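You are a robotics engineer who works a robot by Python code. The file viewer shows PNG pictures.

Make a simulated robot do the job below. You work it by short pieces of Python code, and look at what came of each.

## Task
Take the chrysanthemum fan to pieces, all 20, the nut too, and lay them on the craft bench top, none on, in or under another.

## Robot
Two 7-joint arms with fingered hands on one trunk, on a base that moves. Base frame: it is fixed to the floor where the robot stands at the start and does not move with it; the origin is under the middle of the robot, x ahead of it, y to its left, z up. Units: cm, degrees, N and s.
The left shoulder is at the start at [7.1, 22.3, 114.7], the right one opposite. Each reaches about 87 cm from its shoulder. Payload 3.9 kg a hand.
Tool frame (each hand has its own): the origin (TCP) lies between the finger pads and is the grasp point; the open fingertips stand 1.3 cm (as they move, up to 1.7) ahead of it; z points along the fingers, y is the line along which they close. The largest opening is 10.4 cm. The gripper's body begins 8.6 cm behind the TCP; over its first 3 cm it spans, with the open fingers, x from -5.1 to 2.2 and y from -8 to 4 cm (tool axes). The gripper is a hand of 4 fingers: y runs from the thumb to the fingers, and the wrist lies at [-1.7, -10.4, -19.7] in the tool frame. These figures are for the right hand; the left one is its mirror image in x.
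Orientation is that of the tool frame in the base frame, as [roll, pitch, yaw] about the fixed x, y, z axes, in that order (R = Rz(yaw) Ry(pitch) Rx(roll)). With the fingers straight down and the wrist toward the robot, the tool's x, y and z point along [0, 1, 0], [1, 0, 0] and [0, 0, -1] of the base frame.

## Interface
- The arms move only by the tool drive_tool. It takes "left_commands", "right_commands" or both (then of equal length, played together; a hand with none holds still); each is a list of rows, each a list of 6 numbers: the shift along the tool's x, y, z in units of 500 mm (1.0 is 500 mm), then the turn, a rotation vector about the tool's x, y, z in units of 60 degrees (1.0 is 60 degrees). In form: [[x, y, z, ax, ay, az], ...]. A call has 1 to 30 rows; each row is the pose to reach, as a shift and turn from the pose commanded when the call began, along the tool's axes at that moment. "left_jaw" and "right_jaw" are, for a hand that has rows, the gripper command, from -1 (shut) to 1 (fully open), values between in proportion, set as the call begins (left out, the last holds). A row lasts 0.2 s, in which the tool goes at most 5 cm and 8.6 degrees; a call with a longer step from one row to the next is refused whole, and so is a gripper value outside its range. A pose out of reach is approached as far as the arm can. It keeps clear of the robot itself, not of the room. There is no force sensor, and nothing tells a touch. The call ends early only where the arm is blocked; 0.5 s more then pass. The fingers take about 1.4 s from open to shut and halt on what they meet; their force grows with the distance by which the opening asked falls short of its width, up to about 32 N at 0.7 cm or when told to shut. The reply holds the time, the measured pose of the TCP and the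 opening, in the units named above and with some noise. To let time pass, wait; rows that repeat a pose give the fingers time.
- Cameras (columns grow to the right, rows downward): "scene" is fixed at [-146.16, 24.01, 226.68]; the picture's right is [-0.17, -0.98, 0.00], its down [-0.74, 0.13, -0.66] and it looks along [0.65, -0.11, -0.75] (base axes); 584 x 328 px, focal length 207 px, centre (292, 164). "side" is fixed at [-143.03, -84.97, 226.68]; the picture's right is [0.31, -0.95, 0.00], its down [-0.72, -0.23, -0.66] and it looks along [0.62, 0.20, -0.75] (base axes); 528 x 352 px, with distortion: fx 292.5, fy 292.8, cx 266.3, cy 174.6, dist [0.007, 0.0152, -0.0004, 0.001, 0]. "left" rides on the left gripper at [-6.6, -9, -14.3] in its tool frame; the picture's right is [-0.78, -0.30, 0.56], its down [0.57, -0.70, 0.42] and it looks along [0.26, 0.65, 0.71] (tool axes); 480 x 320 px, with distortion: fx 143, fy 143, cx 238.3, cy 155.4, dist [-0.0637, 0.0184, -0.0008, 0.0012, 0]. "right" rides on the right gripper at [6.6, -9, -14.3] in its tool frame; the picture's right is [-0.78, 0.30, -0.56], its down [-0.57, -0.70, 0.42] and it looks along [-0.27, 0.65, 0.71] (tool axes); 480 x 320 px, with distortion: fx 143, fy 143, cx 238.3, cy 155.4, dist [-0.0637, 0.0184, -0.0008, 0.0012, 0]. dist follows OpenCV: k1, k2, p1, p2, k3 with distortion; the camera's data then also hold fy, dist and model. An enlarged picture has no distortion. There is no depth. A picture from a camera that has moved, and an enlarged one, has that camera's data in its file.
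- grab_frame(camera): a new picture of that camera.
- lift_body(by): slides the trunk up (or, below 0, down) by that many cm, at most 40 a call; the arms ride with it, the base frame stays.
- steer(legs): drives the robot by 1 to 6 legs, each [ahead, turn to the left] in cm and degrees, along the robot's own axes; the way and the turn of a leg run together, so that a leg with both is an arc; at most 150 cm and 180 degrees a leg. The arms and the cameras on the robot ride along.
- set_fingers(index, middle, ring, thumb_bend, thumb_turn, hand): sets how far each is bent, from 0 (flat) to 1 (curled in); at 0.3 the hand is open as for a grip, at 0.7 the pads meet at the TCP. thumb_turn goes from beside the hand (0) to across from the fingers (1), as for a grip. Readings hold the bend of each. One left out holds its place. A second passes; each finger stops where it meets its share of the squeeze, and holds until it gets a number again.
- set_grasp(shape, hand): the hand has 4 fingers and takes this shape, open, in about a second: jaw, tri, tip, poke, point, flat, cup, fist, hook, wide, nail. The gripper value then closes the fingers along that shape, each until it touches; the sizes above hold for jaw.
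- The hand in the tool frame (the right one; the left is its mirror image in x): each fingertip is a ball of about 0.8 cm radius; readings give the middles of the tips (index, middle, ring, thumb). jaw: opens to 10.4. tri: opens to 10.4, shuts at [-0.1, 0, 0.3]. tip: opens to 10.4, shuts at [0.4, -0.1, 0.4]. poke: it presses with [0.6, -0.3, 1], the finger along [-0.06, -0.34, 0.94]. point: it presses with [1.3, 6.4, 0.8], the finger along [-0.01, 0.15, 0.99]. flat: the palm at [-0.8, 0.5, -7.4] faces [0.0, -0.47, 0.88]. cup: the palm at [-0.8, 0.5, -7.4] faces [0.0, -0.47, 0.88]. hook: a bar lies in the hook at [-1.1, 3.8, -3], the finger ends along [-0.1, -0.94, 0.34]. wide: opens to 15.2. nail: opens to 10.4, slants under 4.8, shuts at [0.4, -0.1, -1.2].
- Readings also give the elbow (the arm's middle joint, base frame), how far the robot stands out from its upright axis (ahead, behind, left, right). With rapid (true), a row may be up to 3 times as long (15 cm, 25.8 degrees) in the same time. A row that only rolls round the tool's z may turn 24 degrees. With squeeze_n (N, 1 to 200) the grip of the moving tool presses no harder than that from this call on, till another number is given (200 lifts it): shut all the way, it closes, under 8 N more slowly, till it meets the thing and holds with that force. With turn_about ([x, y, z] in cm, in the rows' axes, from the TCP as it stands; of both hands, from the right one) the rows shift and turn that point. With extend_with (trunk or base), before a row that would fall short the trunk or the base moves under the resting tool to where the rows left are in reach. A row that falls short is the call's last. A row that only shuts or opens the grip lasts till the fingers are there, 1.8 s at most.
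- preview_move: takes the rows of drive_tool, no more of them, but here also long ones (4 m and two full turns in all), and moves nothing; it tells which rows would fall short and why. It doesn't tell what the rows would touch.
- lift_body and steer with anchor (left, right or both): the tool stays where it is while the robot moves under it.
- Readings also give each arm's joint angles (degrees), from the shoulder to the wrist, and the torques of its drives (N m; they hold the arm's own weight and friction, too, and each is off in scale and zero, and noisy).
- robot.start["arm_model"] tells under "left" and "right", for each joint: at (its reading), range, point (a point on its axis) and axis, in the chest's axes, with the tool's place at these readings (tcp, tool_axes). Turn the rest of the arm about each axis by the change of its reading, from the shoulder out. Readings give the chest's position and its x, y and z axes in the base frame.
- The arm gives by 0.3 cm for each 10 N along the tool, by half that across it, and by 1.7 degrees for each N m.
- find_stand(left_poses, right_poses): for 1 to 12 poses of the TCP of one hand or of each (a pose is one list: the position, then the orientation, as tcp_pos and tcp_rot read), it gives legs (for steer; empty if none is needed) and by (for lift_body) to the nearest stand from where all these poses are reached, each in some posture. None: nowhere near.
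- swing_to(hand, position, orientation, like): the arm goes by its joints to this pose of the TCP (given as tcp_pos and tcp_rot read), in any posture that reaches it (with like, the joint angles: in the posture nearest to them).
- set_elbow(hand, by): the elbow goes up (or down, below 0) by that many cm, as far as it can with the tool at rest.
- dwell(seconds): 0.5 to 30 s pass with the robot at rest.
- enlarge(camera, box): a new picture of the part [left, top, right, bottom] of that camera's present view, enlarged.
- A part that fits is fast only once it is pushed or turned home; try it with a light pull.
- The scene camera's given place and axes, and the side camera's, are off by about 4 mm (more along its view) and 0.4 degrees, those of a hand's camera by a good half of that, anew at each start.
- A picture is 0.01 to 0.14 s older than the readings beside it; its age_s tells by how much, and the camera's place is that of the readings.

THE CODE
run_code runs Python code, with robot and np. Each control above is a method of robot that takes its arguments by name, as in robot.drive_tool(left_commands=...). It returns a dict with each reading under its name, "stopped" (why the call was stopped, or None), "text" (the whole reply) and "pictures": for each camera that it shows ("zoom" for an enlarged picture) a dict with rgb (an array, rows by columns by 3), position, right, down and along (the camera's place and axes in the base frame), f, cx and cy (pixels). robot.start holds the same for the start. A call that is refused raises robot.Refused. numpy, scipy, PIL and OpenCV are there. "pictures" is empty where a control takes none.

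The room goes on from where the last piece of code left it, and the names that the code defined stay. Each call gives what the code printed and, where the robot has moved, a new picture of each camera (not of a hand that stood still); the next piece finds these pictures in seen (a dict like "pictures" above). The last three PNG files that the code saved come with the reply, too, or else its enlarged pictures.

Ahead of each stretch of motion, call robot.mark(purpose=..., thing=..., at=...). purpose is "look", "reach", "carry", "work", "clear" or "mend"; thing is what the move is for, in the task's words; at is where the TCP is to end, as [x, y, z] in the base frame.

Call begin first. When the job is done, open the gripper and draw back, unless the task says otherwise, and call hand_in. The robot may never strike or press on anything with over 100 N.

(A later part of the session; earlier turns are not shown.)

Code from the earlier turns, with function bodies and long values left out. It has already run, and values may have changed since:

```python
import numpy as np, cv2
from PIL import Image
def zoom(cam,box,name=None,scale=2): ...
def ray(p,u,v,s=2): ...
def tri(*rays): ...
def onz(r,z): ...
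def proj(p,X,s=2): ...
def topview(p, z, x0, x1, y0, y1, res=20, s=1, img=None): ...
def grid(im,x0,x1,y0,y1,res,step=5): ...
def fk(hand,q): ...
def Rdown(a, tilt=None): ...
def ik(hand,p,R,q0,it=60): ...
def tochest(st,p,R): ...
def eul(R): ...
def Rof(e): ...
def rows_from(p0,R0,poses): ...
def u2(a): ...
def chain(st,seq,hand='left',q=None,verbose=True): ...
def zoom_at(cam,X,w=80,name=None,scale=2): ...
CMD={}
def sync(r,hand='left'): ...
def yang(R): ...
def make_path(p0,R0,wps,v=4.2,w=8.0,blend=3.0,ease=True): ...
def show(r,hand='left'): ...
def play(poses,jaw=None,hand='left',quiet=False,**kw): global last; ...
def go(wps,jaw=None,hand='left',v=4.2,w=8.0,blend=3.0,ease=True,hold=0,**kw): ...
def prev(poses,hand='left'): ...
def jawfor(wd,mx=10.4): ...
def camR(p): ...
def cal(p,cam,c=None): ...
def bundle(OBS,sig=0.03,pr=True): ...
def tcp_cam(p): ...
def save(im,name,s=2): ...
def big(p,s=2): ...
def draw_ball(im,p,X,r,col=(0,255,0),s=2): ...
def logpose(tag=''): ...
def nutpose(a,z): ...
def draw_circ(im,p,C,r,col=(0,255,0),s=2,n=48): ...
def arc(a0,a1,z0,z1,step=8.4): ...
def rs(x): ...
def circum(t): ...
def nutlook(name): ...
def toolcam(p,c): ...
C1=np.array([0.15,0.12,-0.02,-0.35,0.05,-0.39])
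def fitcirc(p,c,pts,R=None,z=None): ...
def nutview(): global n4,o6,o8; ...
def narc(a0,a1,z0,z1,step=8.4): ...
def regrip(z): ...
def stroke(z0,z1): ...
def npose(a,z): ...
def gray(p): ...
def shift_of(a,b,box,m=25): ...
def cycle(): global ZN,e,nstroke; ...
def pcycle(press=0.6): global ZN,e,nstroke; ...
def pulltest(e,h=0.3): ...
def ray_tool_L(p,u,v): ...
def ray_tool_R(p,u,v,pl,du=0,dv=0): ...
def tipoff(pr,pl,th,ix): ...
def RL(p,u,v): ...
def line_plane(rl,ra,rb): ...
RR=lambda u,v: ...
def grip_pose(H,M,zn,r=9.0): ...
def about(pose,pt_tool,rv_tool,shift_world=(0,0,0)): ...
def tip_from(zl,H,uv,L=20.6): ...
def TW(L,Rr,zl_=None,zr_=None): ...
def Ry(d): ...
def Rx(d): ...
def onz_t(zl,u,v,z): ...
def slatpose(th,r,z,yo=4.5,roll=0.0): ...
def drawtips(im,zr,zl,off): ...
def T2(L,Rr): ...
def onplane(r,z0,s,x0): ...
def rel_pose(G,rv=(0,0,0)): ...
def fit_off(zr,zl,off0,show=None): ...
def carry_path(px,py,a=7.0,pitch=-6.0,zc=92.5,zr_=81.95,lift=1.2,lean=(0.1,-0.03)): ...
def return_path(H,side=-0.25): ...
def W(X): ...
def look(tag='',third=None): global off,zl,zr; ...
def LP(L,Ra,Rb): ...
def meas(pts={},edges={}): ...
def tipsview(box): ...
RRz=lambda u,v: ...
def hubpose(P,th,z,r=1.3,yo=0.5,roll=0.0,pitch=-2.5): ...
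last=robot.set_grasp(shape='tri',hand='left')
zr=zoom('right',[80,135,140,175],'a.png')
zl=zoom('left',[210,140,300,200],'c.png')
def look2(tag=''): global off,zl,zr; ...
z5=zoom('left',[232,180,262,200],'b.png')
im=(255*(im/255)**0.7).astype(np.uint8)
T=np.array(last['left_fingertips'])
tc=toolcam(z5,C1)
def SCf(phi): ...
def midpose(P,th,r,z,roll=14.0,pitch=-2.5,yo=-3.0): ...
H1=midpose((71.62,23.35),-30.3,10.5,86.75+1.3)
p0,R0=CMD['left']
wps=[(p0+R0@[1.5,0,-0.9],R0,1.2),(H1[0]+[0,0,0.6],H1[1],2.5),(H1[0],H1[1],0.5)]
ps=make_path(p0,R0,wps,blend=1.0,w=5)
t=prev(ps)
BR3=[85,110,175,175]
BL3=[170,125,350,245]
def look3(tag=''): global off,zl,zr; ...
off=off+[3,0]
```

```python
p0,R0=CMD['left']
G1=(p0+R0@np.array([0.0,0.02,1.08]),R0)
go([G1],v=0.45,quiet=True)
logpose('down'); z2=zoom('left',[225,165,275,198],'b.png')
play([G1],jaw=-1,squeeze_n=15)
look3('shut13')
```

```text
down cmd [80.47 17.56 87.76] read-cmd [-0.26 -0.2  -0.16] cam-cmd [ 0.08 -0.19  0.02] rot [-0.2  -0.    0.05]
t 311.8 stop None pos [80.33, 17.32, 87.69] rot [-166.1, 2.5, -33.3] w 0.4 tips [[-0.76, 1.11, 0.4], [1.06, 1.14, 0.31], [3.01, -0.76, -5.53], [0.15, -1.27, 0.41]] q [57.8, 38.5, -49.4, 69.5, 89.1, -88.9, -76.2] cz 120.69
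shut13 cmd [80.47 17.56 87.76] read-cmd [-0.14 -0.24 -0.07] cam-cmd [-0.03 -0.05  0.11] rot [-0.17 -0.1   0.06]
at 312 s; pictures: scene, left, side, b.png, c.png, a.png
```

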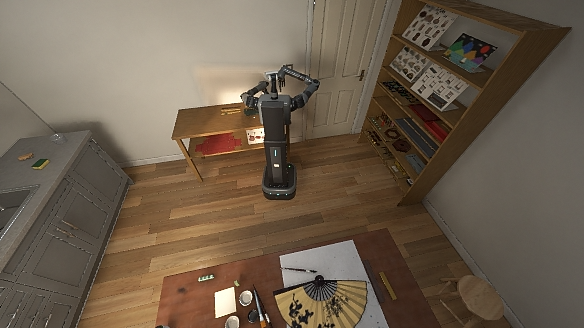

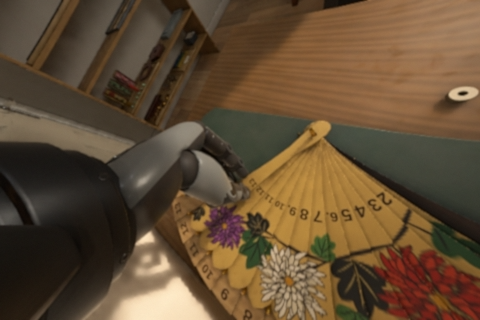

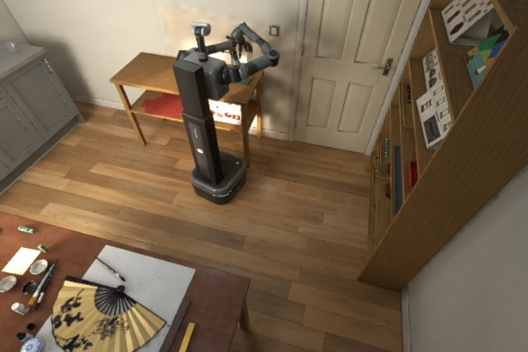

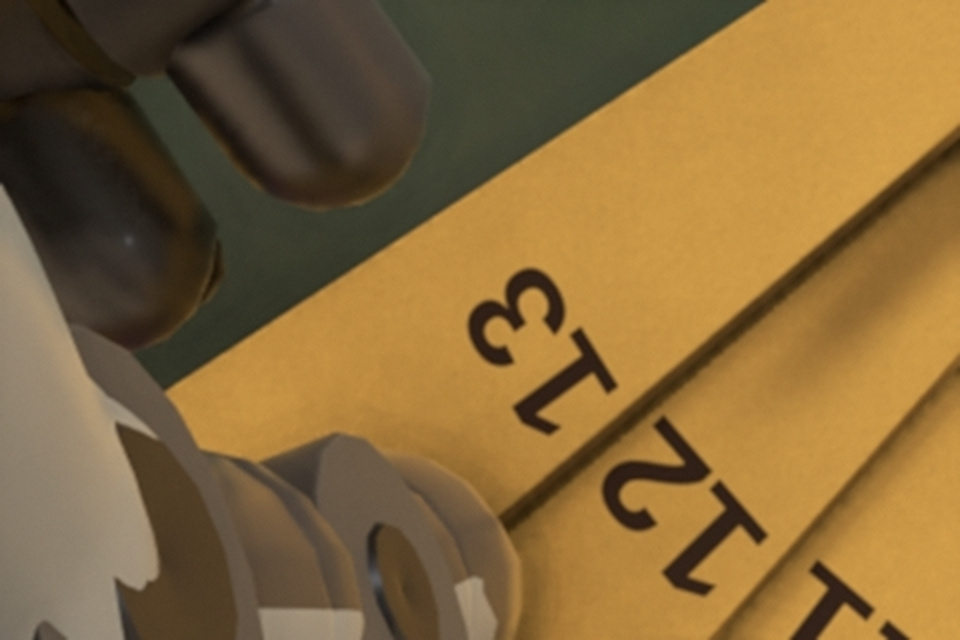

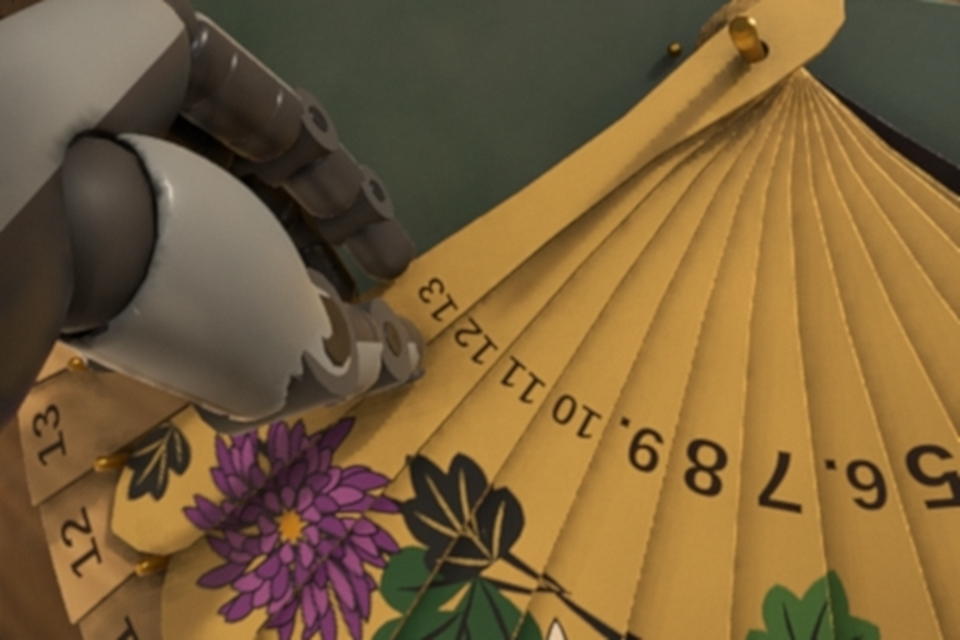

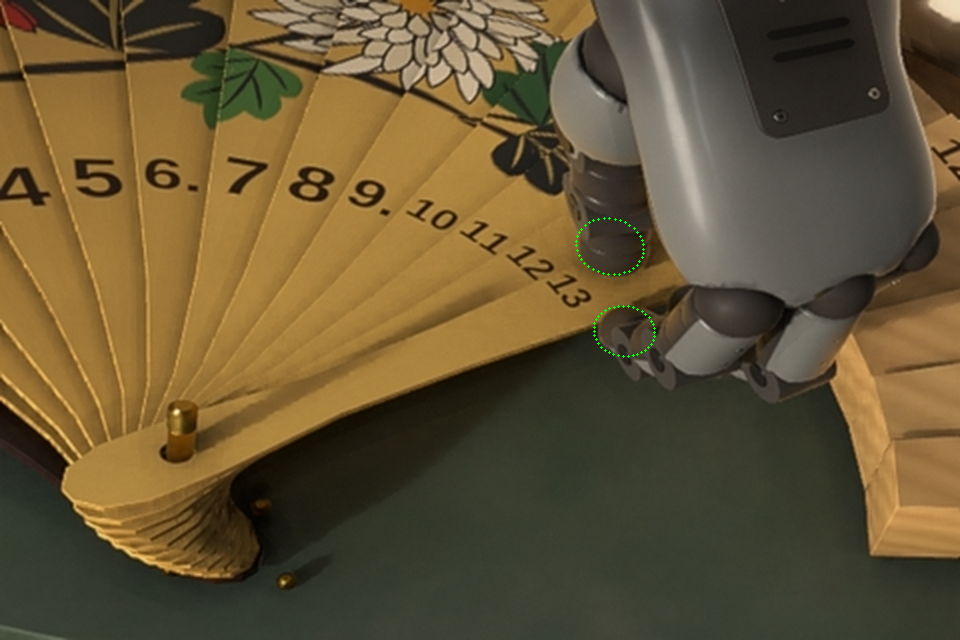

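```python
z2=zoom('left',[225,170,270,200]); imA=Image.fromarray(z2['rgb'])
p0,R0=CMD['left']; LE=np.array([0.14,-0.09,1.0]); ex=np.r_[u2(-35),0]
robot.mark(purpose='carry',thing='slat 13',at=[71.0,63.0,83.9])
play([(p0+LE*0.25+0.04*ex,R0),(p0+LE*0.55+0.06*ex,R0),(p0+LE*0.85+0.06*ex,R0)])
look3('lift13'); z2=zoom('left',[225,170,270,200]); z3=zoom('left',[295,115,340,145]); z4=zoom('right',[85,148,115,168])
def quad(*ims,name='b.png'):
    o=Image.new('RGB',(960,640))
    for i,m in enumerate(ims): o.paste(m if isinstance(m,Image.Image) else Image.fromarray(m['rgb']),((i%2)*480,(i//2)*320))
    o.resize((1200,800),Image.LANCZOS).save(name)
quad(imA,z2,z3,z4)
```

```text
t 312.9 stop None pos [80.33, 17.07, 88.32] rot [-166.3, 2.4, -33.5] w 0.3 tips [[-0.71, 0.62, 0.31], [1.13, 0.73, 0.16], [2.97, -0.55, -6.34], [0.12, -0.15, -0.04]] q [58.2, 38.6, -49.0, 69.6, 89.5, -89.7, -75.9] cz 120.69
lift13 cmd [80.64 17.45 88.61] read-cmd [-0.31 -0.38 -0.29] cam-cmd [-0.01 -0.11 -0.21] rot [-0.35  0.16 -0.13]
at 315 s; pictures: scene, left, side, c.png, a.png, b.png
```

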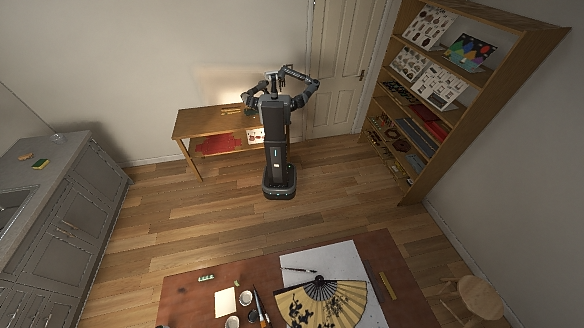

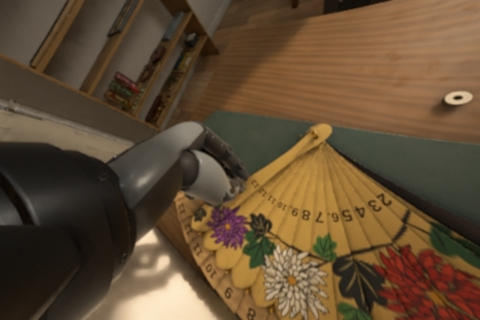

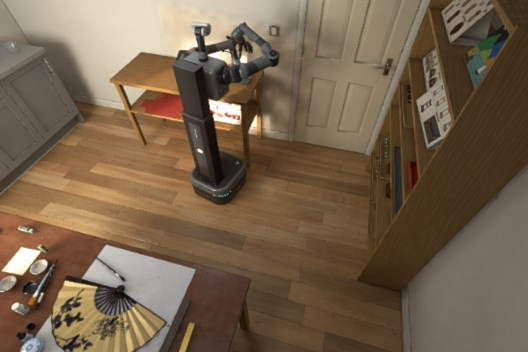

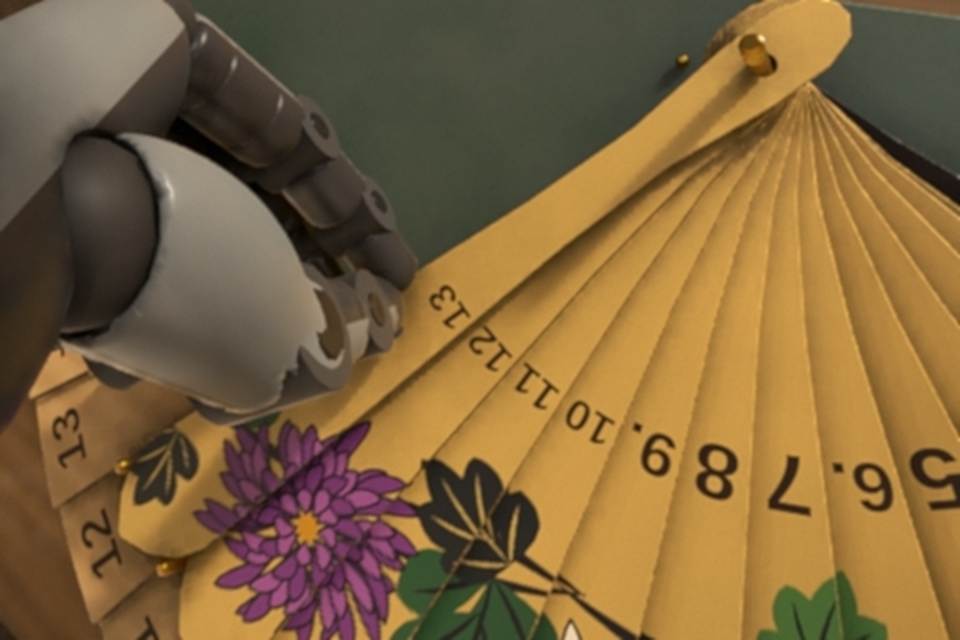

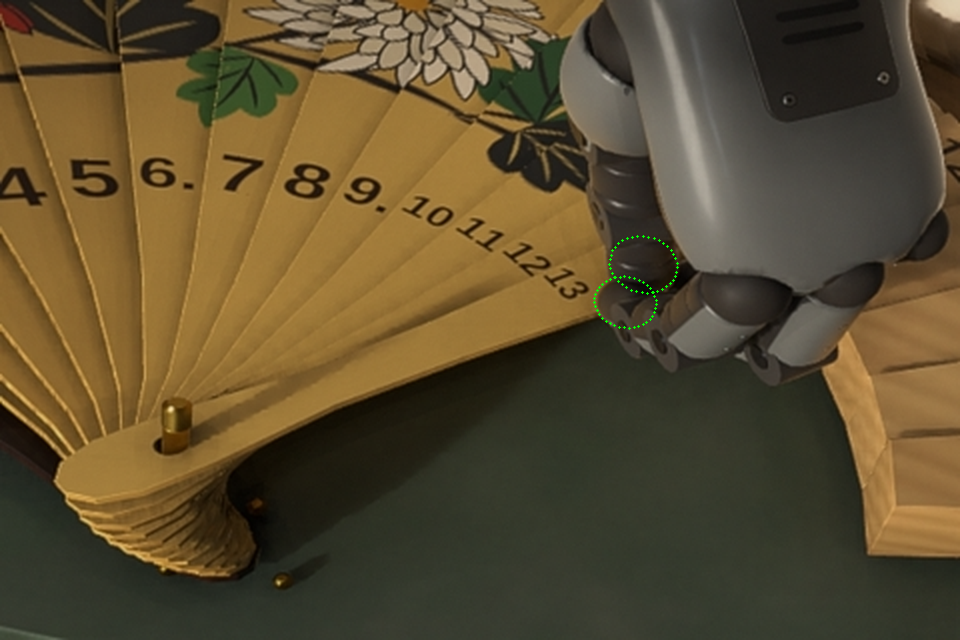

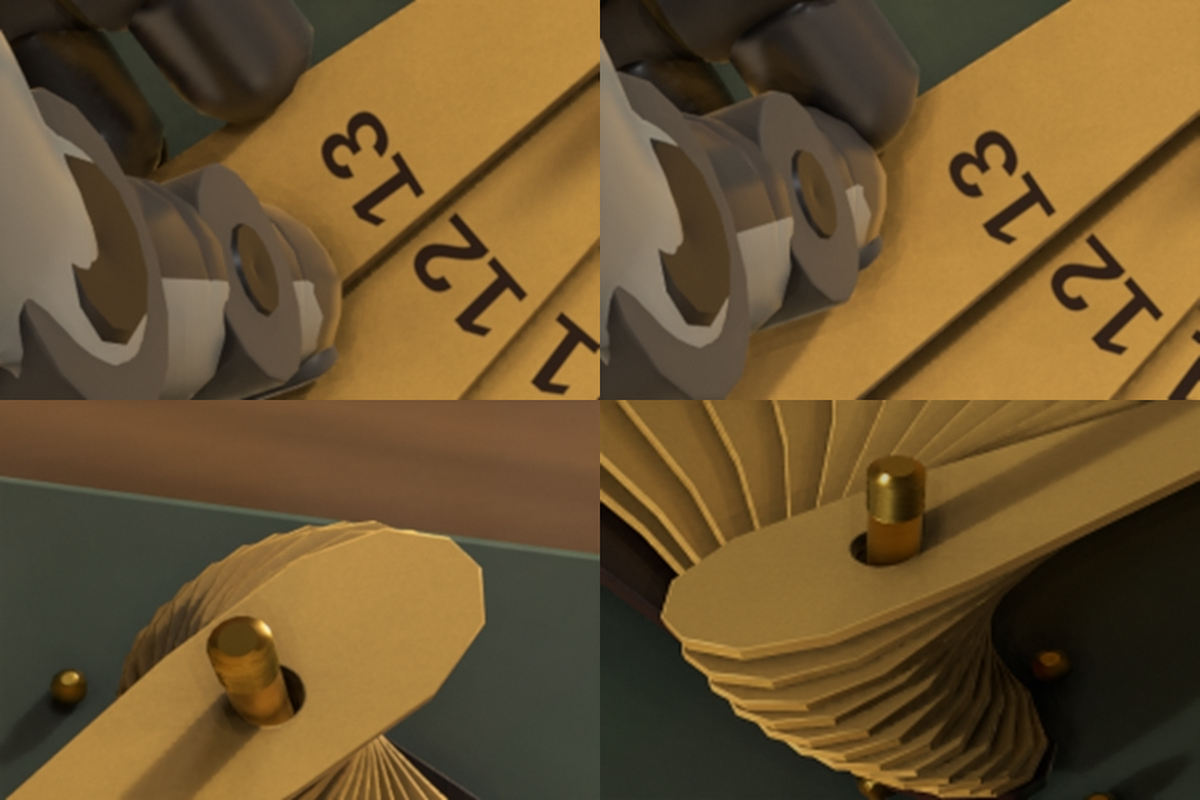

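```python
p0,R0=CMD['left']
robot.mark(purpose='mend',thing='slat 13',at=[72.2,23.0,88.4])
play([(p0-[0.04,-0.02,0.3],R0)],quiet=True)
play([CMD['left']],jaw=jawfor(3.6),quiet=True)
def hubpose(P,th,z,r=0.6,yo=0.5,roll=-2.0,pitch=-9.5):
    """z = world height of the tool point (0,0,0.5), which is to meet the slat's top at radius r"""
    R=Rdown(th-90+yo)@Ry(pitch)@Rx(roll); return (np.r_[np.array(P[:2])+r*u2(th),z]-R@np.array([0,-0.04,0.5]),R)
H2=hubpose((71.65,23.35),-30,87.3+0.85)
p0,R0=CMD['left']
go([(p0+[0,0,1.3],R0,1.2),(H2[0]+[0.5,-0.3,1.2],H2[1],2.5),(H2[0],H2[1],0.5)],blend=1.0,w=6)
look2('hub13')
```

```text
t 318.7 stop None pos [72.18, 22.69, 88.68] rot [177.9, 9.4, -29.7] w 3.56 tips [[-0.88, 2.6, 0.45], [1.1, 2.58, 0.4], [3.01, -0.67, -5.35], [0.05, -2.54, 0.22]] q [43.7, 51.8, -39.3, 84.7, 105.9, -92.2, -71.7] cz 120.82
hub13 cmd [72.23 22.99 88.64] read-cmd [-0.05 -0.3   0.04] cam-cmd [ 0.09 -0.18  0.  ] rot [-0.14  0.02 -0.12]
at 319 s; pictures: scene, left, side, c.png, a.png
```

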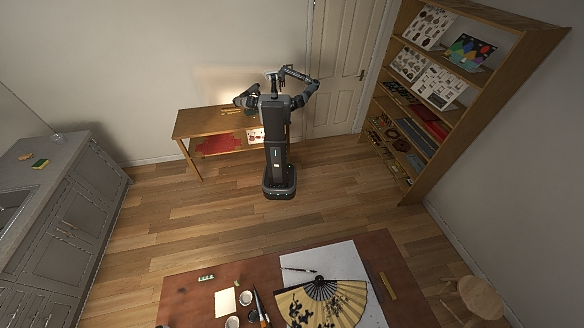

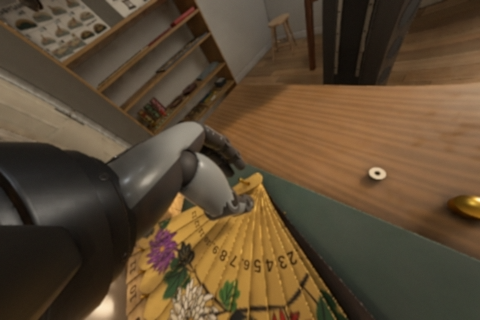

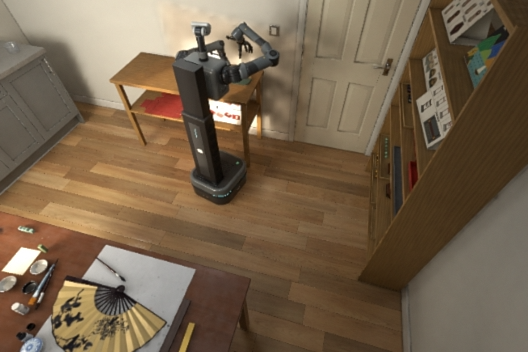

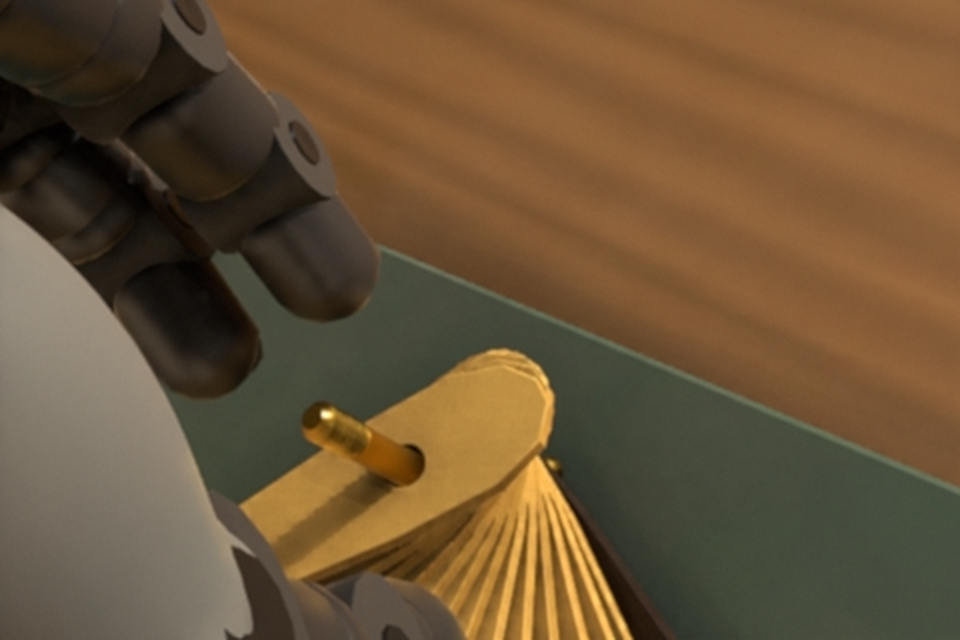

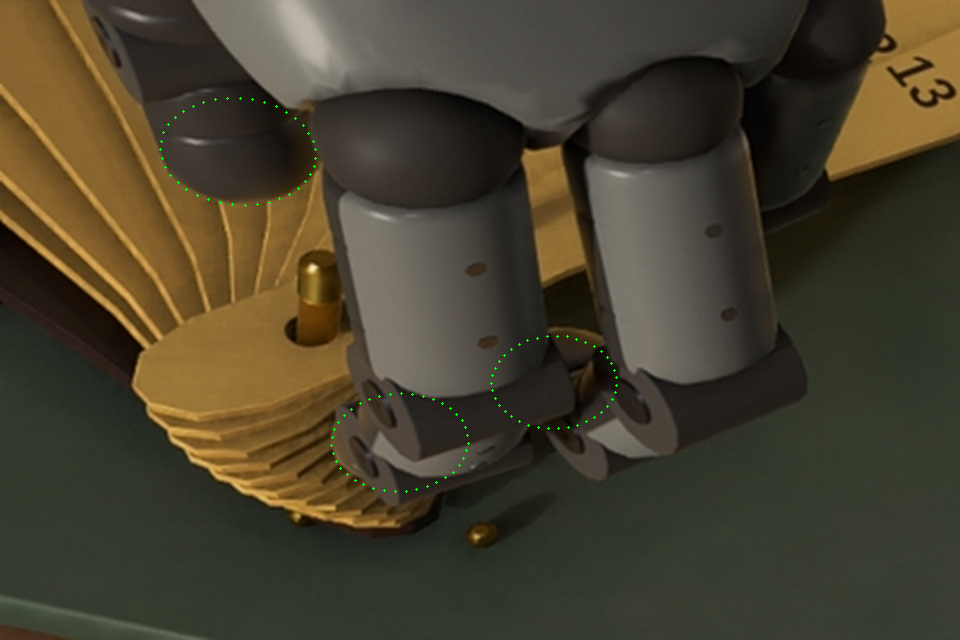

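```python
off=off+[0,-2]
M=meas({'hole':((405,465),(310,331)),'top':((316,416),(318,259)),'vR':((443,380),(288,395)),'vL':((498,487),(196,317)),'vL2':((541,443),(140,352)),'vR2':((498,362),(197,411))},
 {'left':((380,548),(196,317),(290,284)),'right':((300,463),(288,395),(348,372))})
```

```text
hole [-0.5  -0.09  1.55] [0.05, 0.05] [71.6  23.39 87.2 ]
top [-0.45 -0.06 -0.43] [0.07, 0.07] [71.94 23.24 89.14]
vR [-1.29  0.73  1.68] [0.12, 0.12] [70.5  23.06 87.23]
vL [-1.42 -0.94  1.69] [0.08, 0.08] [71.2  24.59 87.18]
vL2 [-2.14 -0.72  1.75] [0.05, 0.05] [70.46 24.75 87.25]
vR2 [-2.13  0.49  1.67] [0.04, 0.04] [69.89 23.68 87.37]
left [ 0.13 -0.92  1.47] [72.55 23.8  87.14]
right [0.77 0.72 1.47] [72.3  22.06 87.09]
at 319 s; pictures: none, as the robot has not moved
```

```python
p0,R0=CMD['left']
G1=(p0+[0,0,-0.86]+R0@np.array([0.0,-0.03,0]),R0)
go([G1],v=0.3,ease=False,quiet=True)
look2('hub13b')
```

```text
hub13b cmd [72.25 23.02 87.78] read-cmd [-0.05 -0.18 -0.06] cam-cmd [ 0.   -0.01 -0.05] rot [-0.1  -0.12 -0.14]
at 320 s; pictures: scene, left, side, c.png, a.png
```

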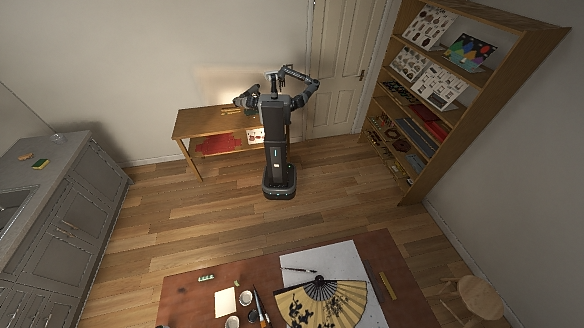

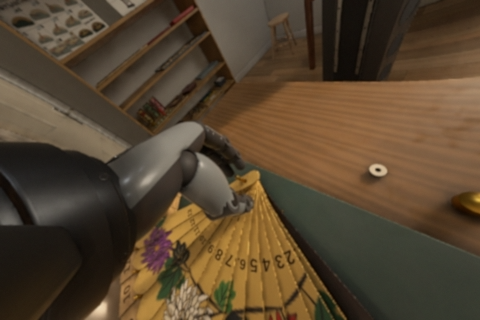

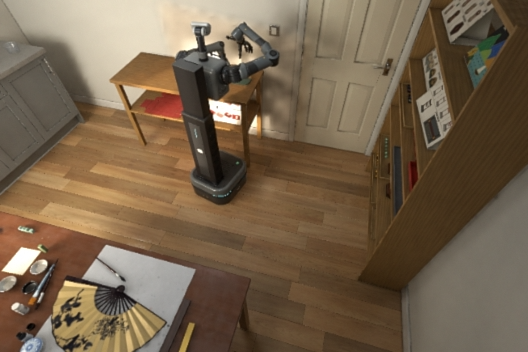

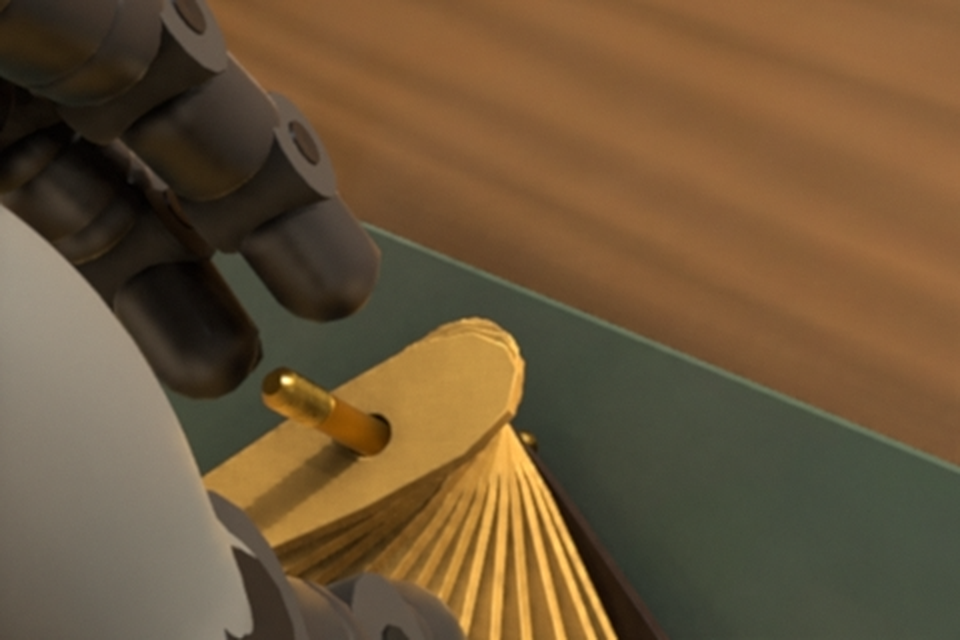

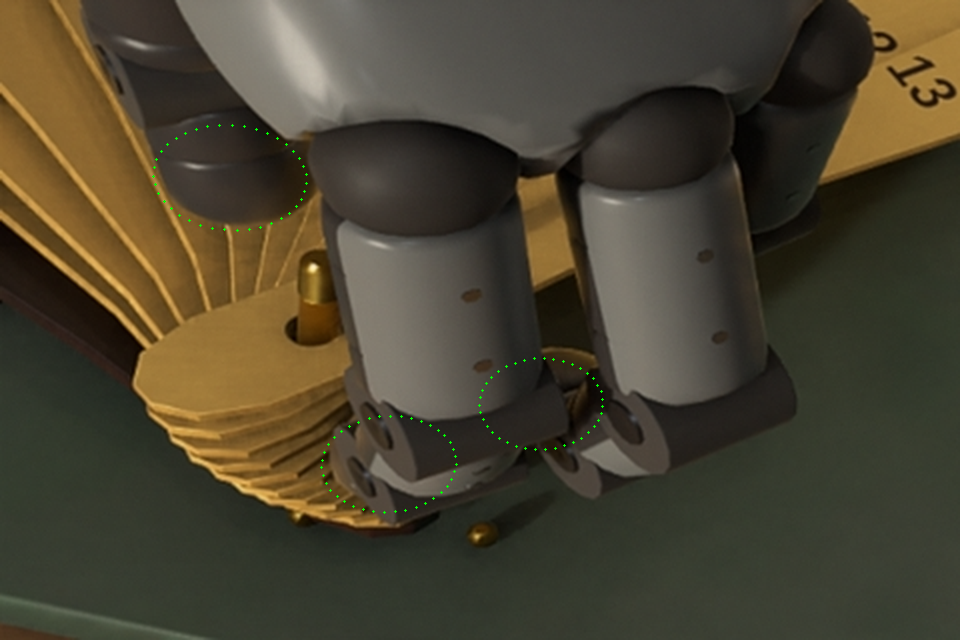

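```python
off=off+[4,-6]
M=meas({'hole':((369,434),(310,331)),'top':((275,383),(318,259)),'vL':((466,456),(196,317))},{'left':((340,518),(196,317),(290,284)),'right':((260,437),(288,395),(348,372))})
```

```text
hole [-0.53  0.07  0.75] [0.05, 0.05] [71.64 23.25 87.13]
top [-0.46  0.09 -1.22] [0.07, 0.07] [72.   23.1  89.06]
vL [-1.45 -0.79  0.91] [0.09, 0.09] [71.24 24.46 87.1 ]
left [ 0.12 -0.74  0.65] [72.6  23.64 87.1 ]
right [0.81 0.87 0.69] [72.41 21.9  87.  ]
at 320 s; pictures: none, as the robot has not moved
```

```python
p0,R0=CMD['left']
G1=(p0+[0,0,-0.21]+R0@np.array([0.0,0.08,0]),R0)
play([G1],quiet=True)
look2('hub13c')
```

```text
hub13c cmd [72.21 22.95 87.58] read-cmd [-0.02 -0.19 -0.16] cam-cmd [ 0.02  0.05 -0.01] rot [-0.01 -0.04 -0.1 ]
at 320 s; pictures: scene, left, side, c.png, a.png
```

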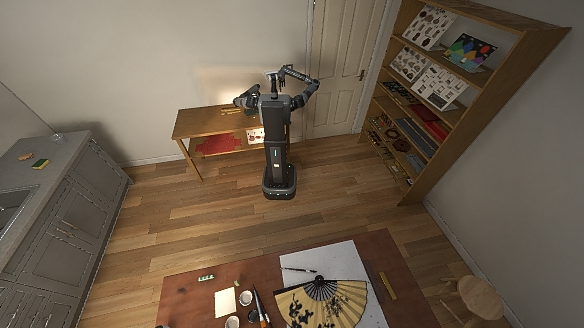

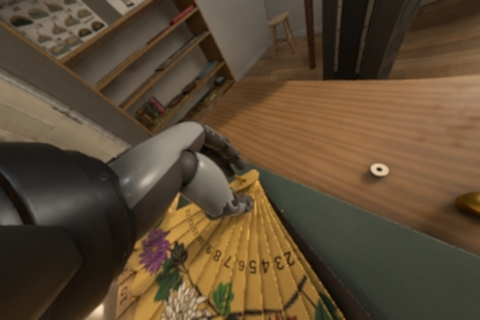

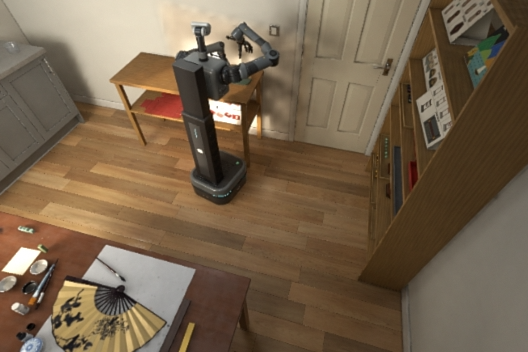

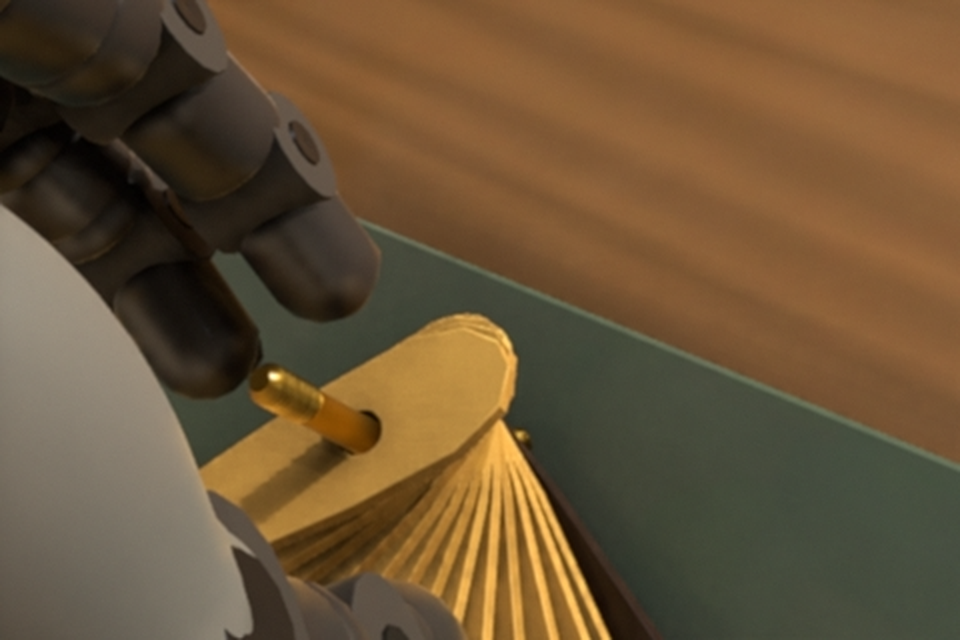

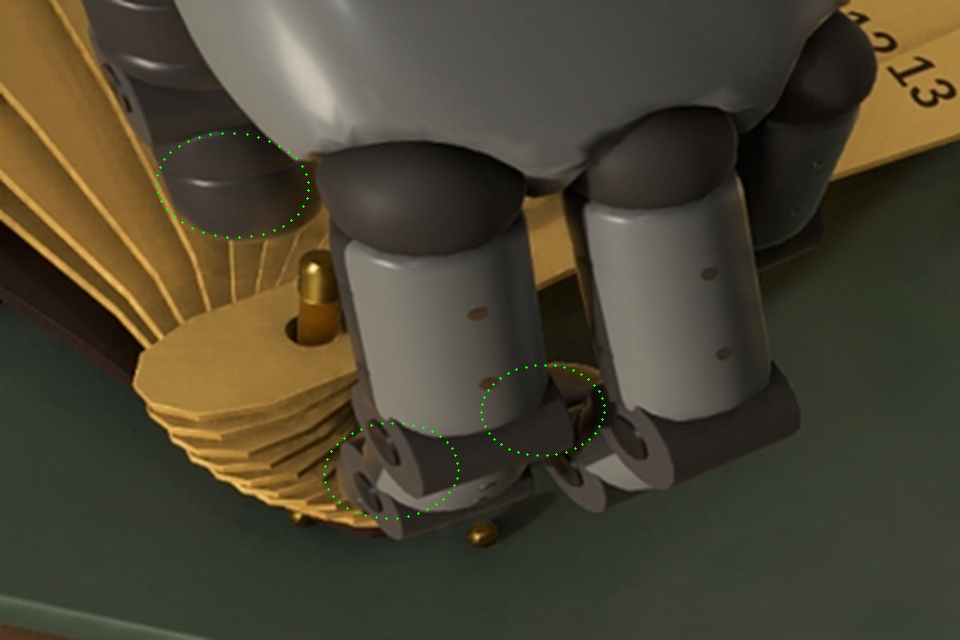

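```python
off=off+[8,4]
M=meas({'hole':((358,432),(310,331)),'top':((262,379),(318,259)),'vL':((456,453),(196,317))})
assert 0.42<M['hole'][2]<0.64
play([CMD['left']],jaw=-1,squeeze_n=6)
look2('shut13')
z3=zoom('left',[224,165,264,192],'b.png')
```

```text
hole [-0.55 -0.04  0.4 ] [0.05, 0.05] [71.69 23.27 87.27]
top [-0.49 -0.01 -1.56] [0.07, 0.07] [72.04 23.11 89.19]
vL [-1.47 -0.89  0.55] [0.1, 0.1] [71.29 24.46 87.25]
Traceback (most recent call last):
  File "code170", line 3, in <module>
    assert 0.42<M['hole'][2]<0.64
           ^^^^^^^^^^^^^^^^^^^^^^
AssertionError
at 320 s; pictures: none, as the robot has not moved
```

```python
p0,R0=CMD['left']
G1=(p0+[0,0,0.12],R0)
zr_prev=zr; off_prev=off.copy(); zl_prev=zl
play([G1],quiet=True)
look2('hub13d')
```

```text
hub13d cmd [72.21 22.95 87.7 ] read-cmd [-0.09 -0.18 -0.2 ] cam-cmd [-0.03 -0.1  -0.12] rot [-0.27  0.08 -0.19]
at 321 s; pictures: scene, side, c.png, a.png
```

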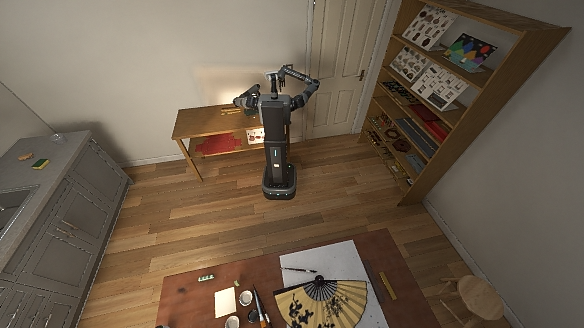

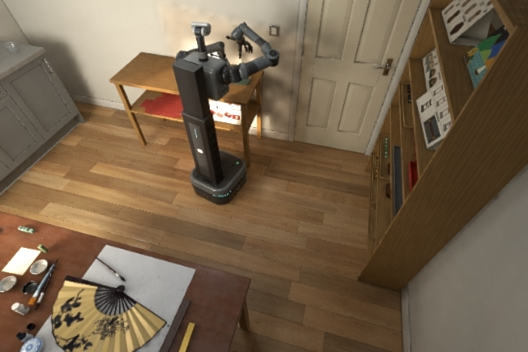

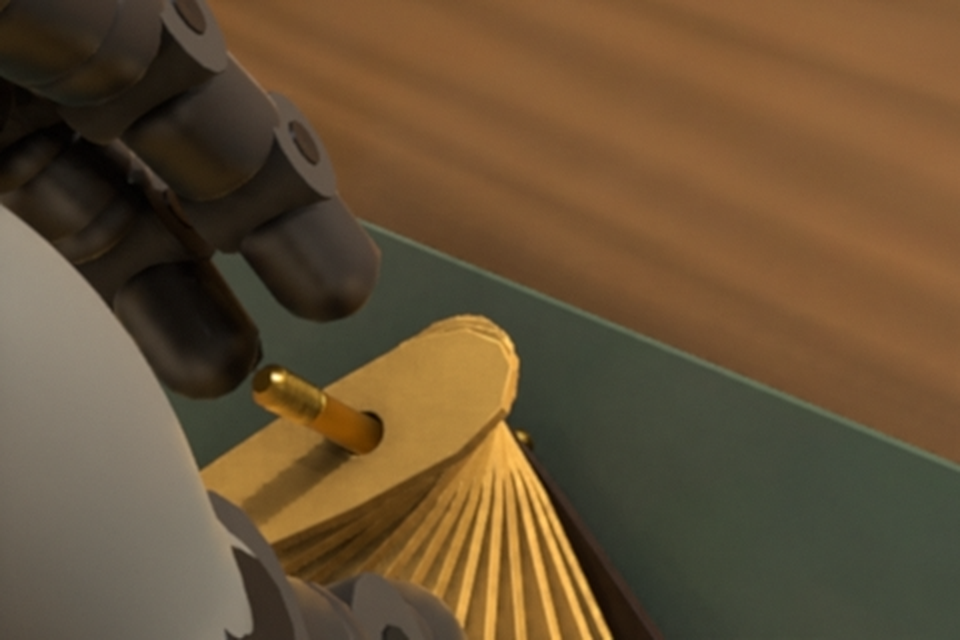

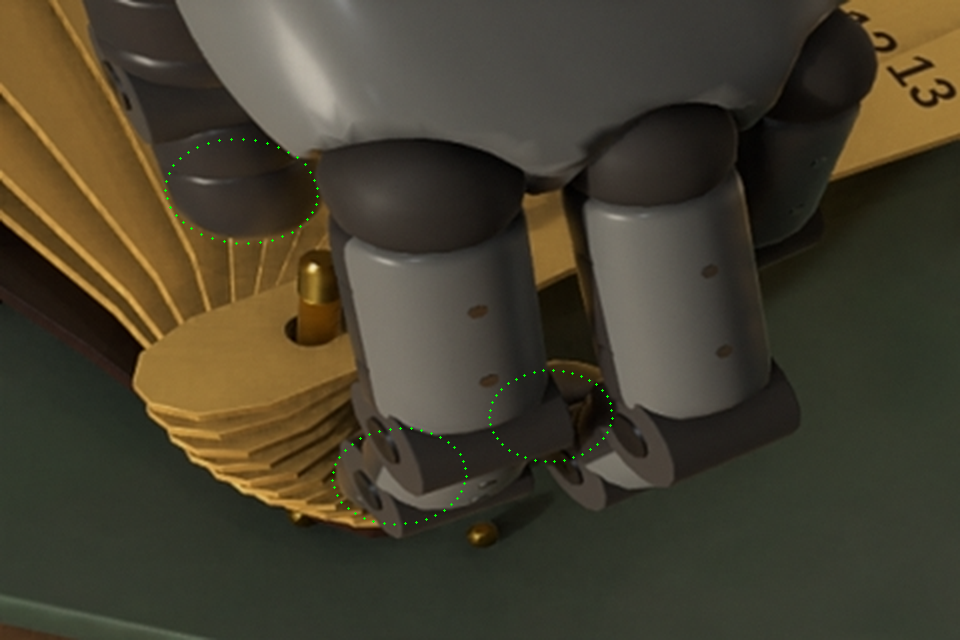

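```python
off=off+[-2,-7]
M=meas({'hole':((360,433),(310,331))})
play([CMD['left']],jaw=-1,squeeze_n=6)
look2('shut13')
z3=zoom('left',[224,165,264,192],'b.png')
```

```text
hole [-0.54 -0.    0.5 ] [0.04, 0.04] [71.66 23.23 87.29]
t 322.2 stop None pos [72.1, 22.72, 87.54] rot [177.9, 9.4, -29.7] w 1.67 tips [[-0.82, 1.42, 0.3], [1.06, 1.37, 0.38], [3.04, -0.71, -5.45], [-0.01, -1.67, 0.19]] q [43.1, 51.2, -39.8, 84.0, 105.1, -91.6, -72.6] cz 120.82
shut13 cmd [72.21 22.95 87.7 ] read-cmd [-0.11 -0.23 -0.16] cam-cmd [-0.04 -0.14 -0.08] rot [-0.26  0.06 -0.2 ]
at 322 s; pictures: scene, left, side, c.png, a.png, b.png
```

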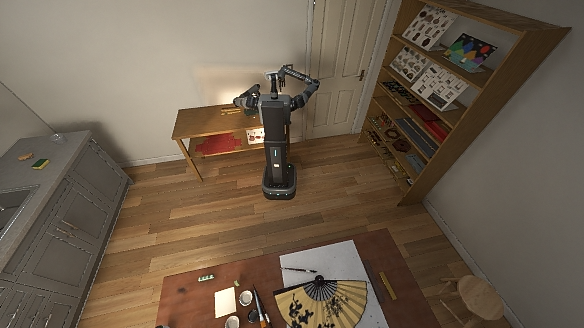

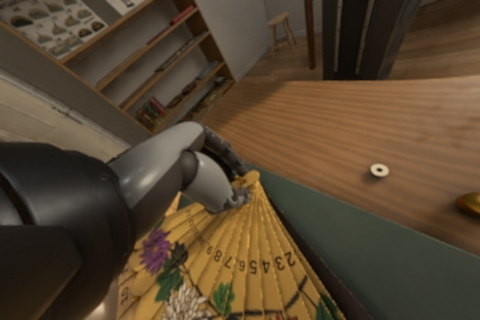

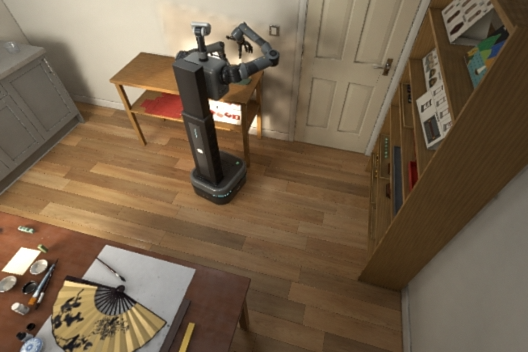

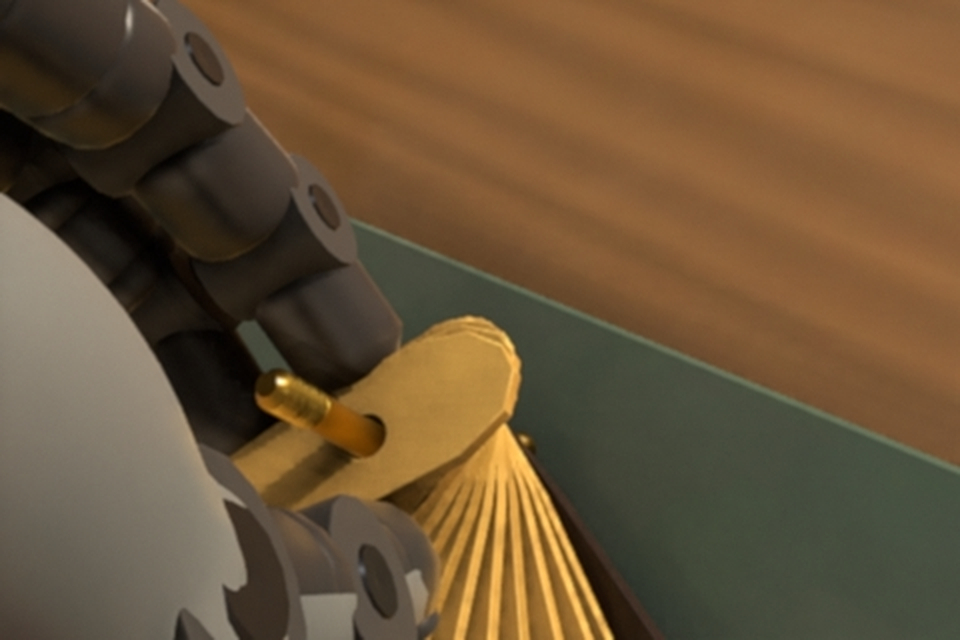

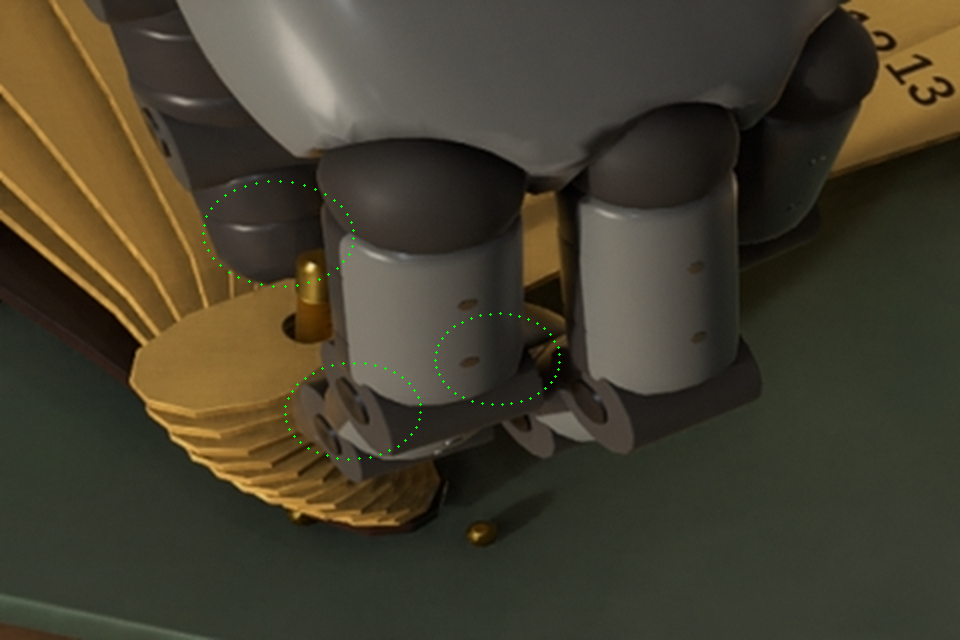

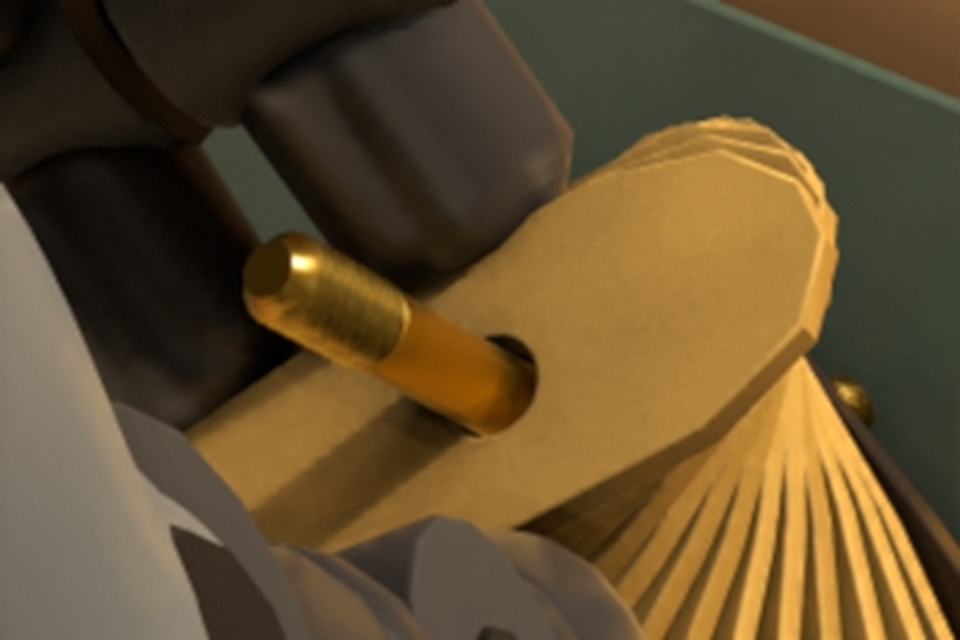

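```python
p0,R0=CMD['left']
robot.mark(purpose='carry',thing='slat 13',at=[71.0,53.0,83.9])
play([(p0+R0@[0.02,0,-0.25],R0),(p0+R0@[0.04,0,-0.55],R0),(p0+R0@[0.05,0,-0.8],R0)])
look2('lift13'); z3=zoom('left',[224,165,264,192],'b.png')
```

```text
t 323.3 stop None pos [72.12, 22.74, 88.29] rot [177.9, 9.4, -29.7] w 1.32 tips [[-0.75, 1.39, 0.44], [1.1, 1.34, 0.42], [3.01, -0.7, -6.31], [-0.02, -1.53, 0.21]] q [43.6, 51.4, -39.4, 84.2, 105.5, -92.2, -71.9] cz 120.82
lift13 cmd [72.38 22.88 88.48] read-cmd [-0.26 -0.14 -0.19] cam-cmd [-0.06 -0.14 -0.1 ] rot [-0.06 -0.09 -0.03]
at 323 s; pictures: scene, left, side, c.png, a.png, b.png
```

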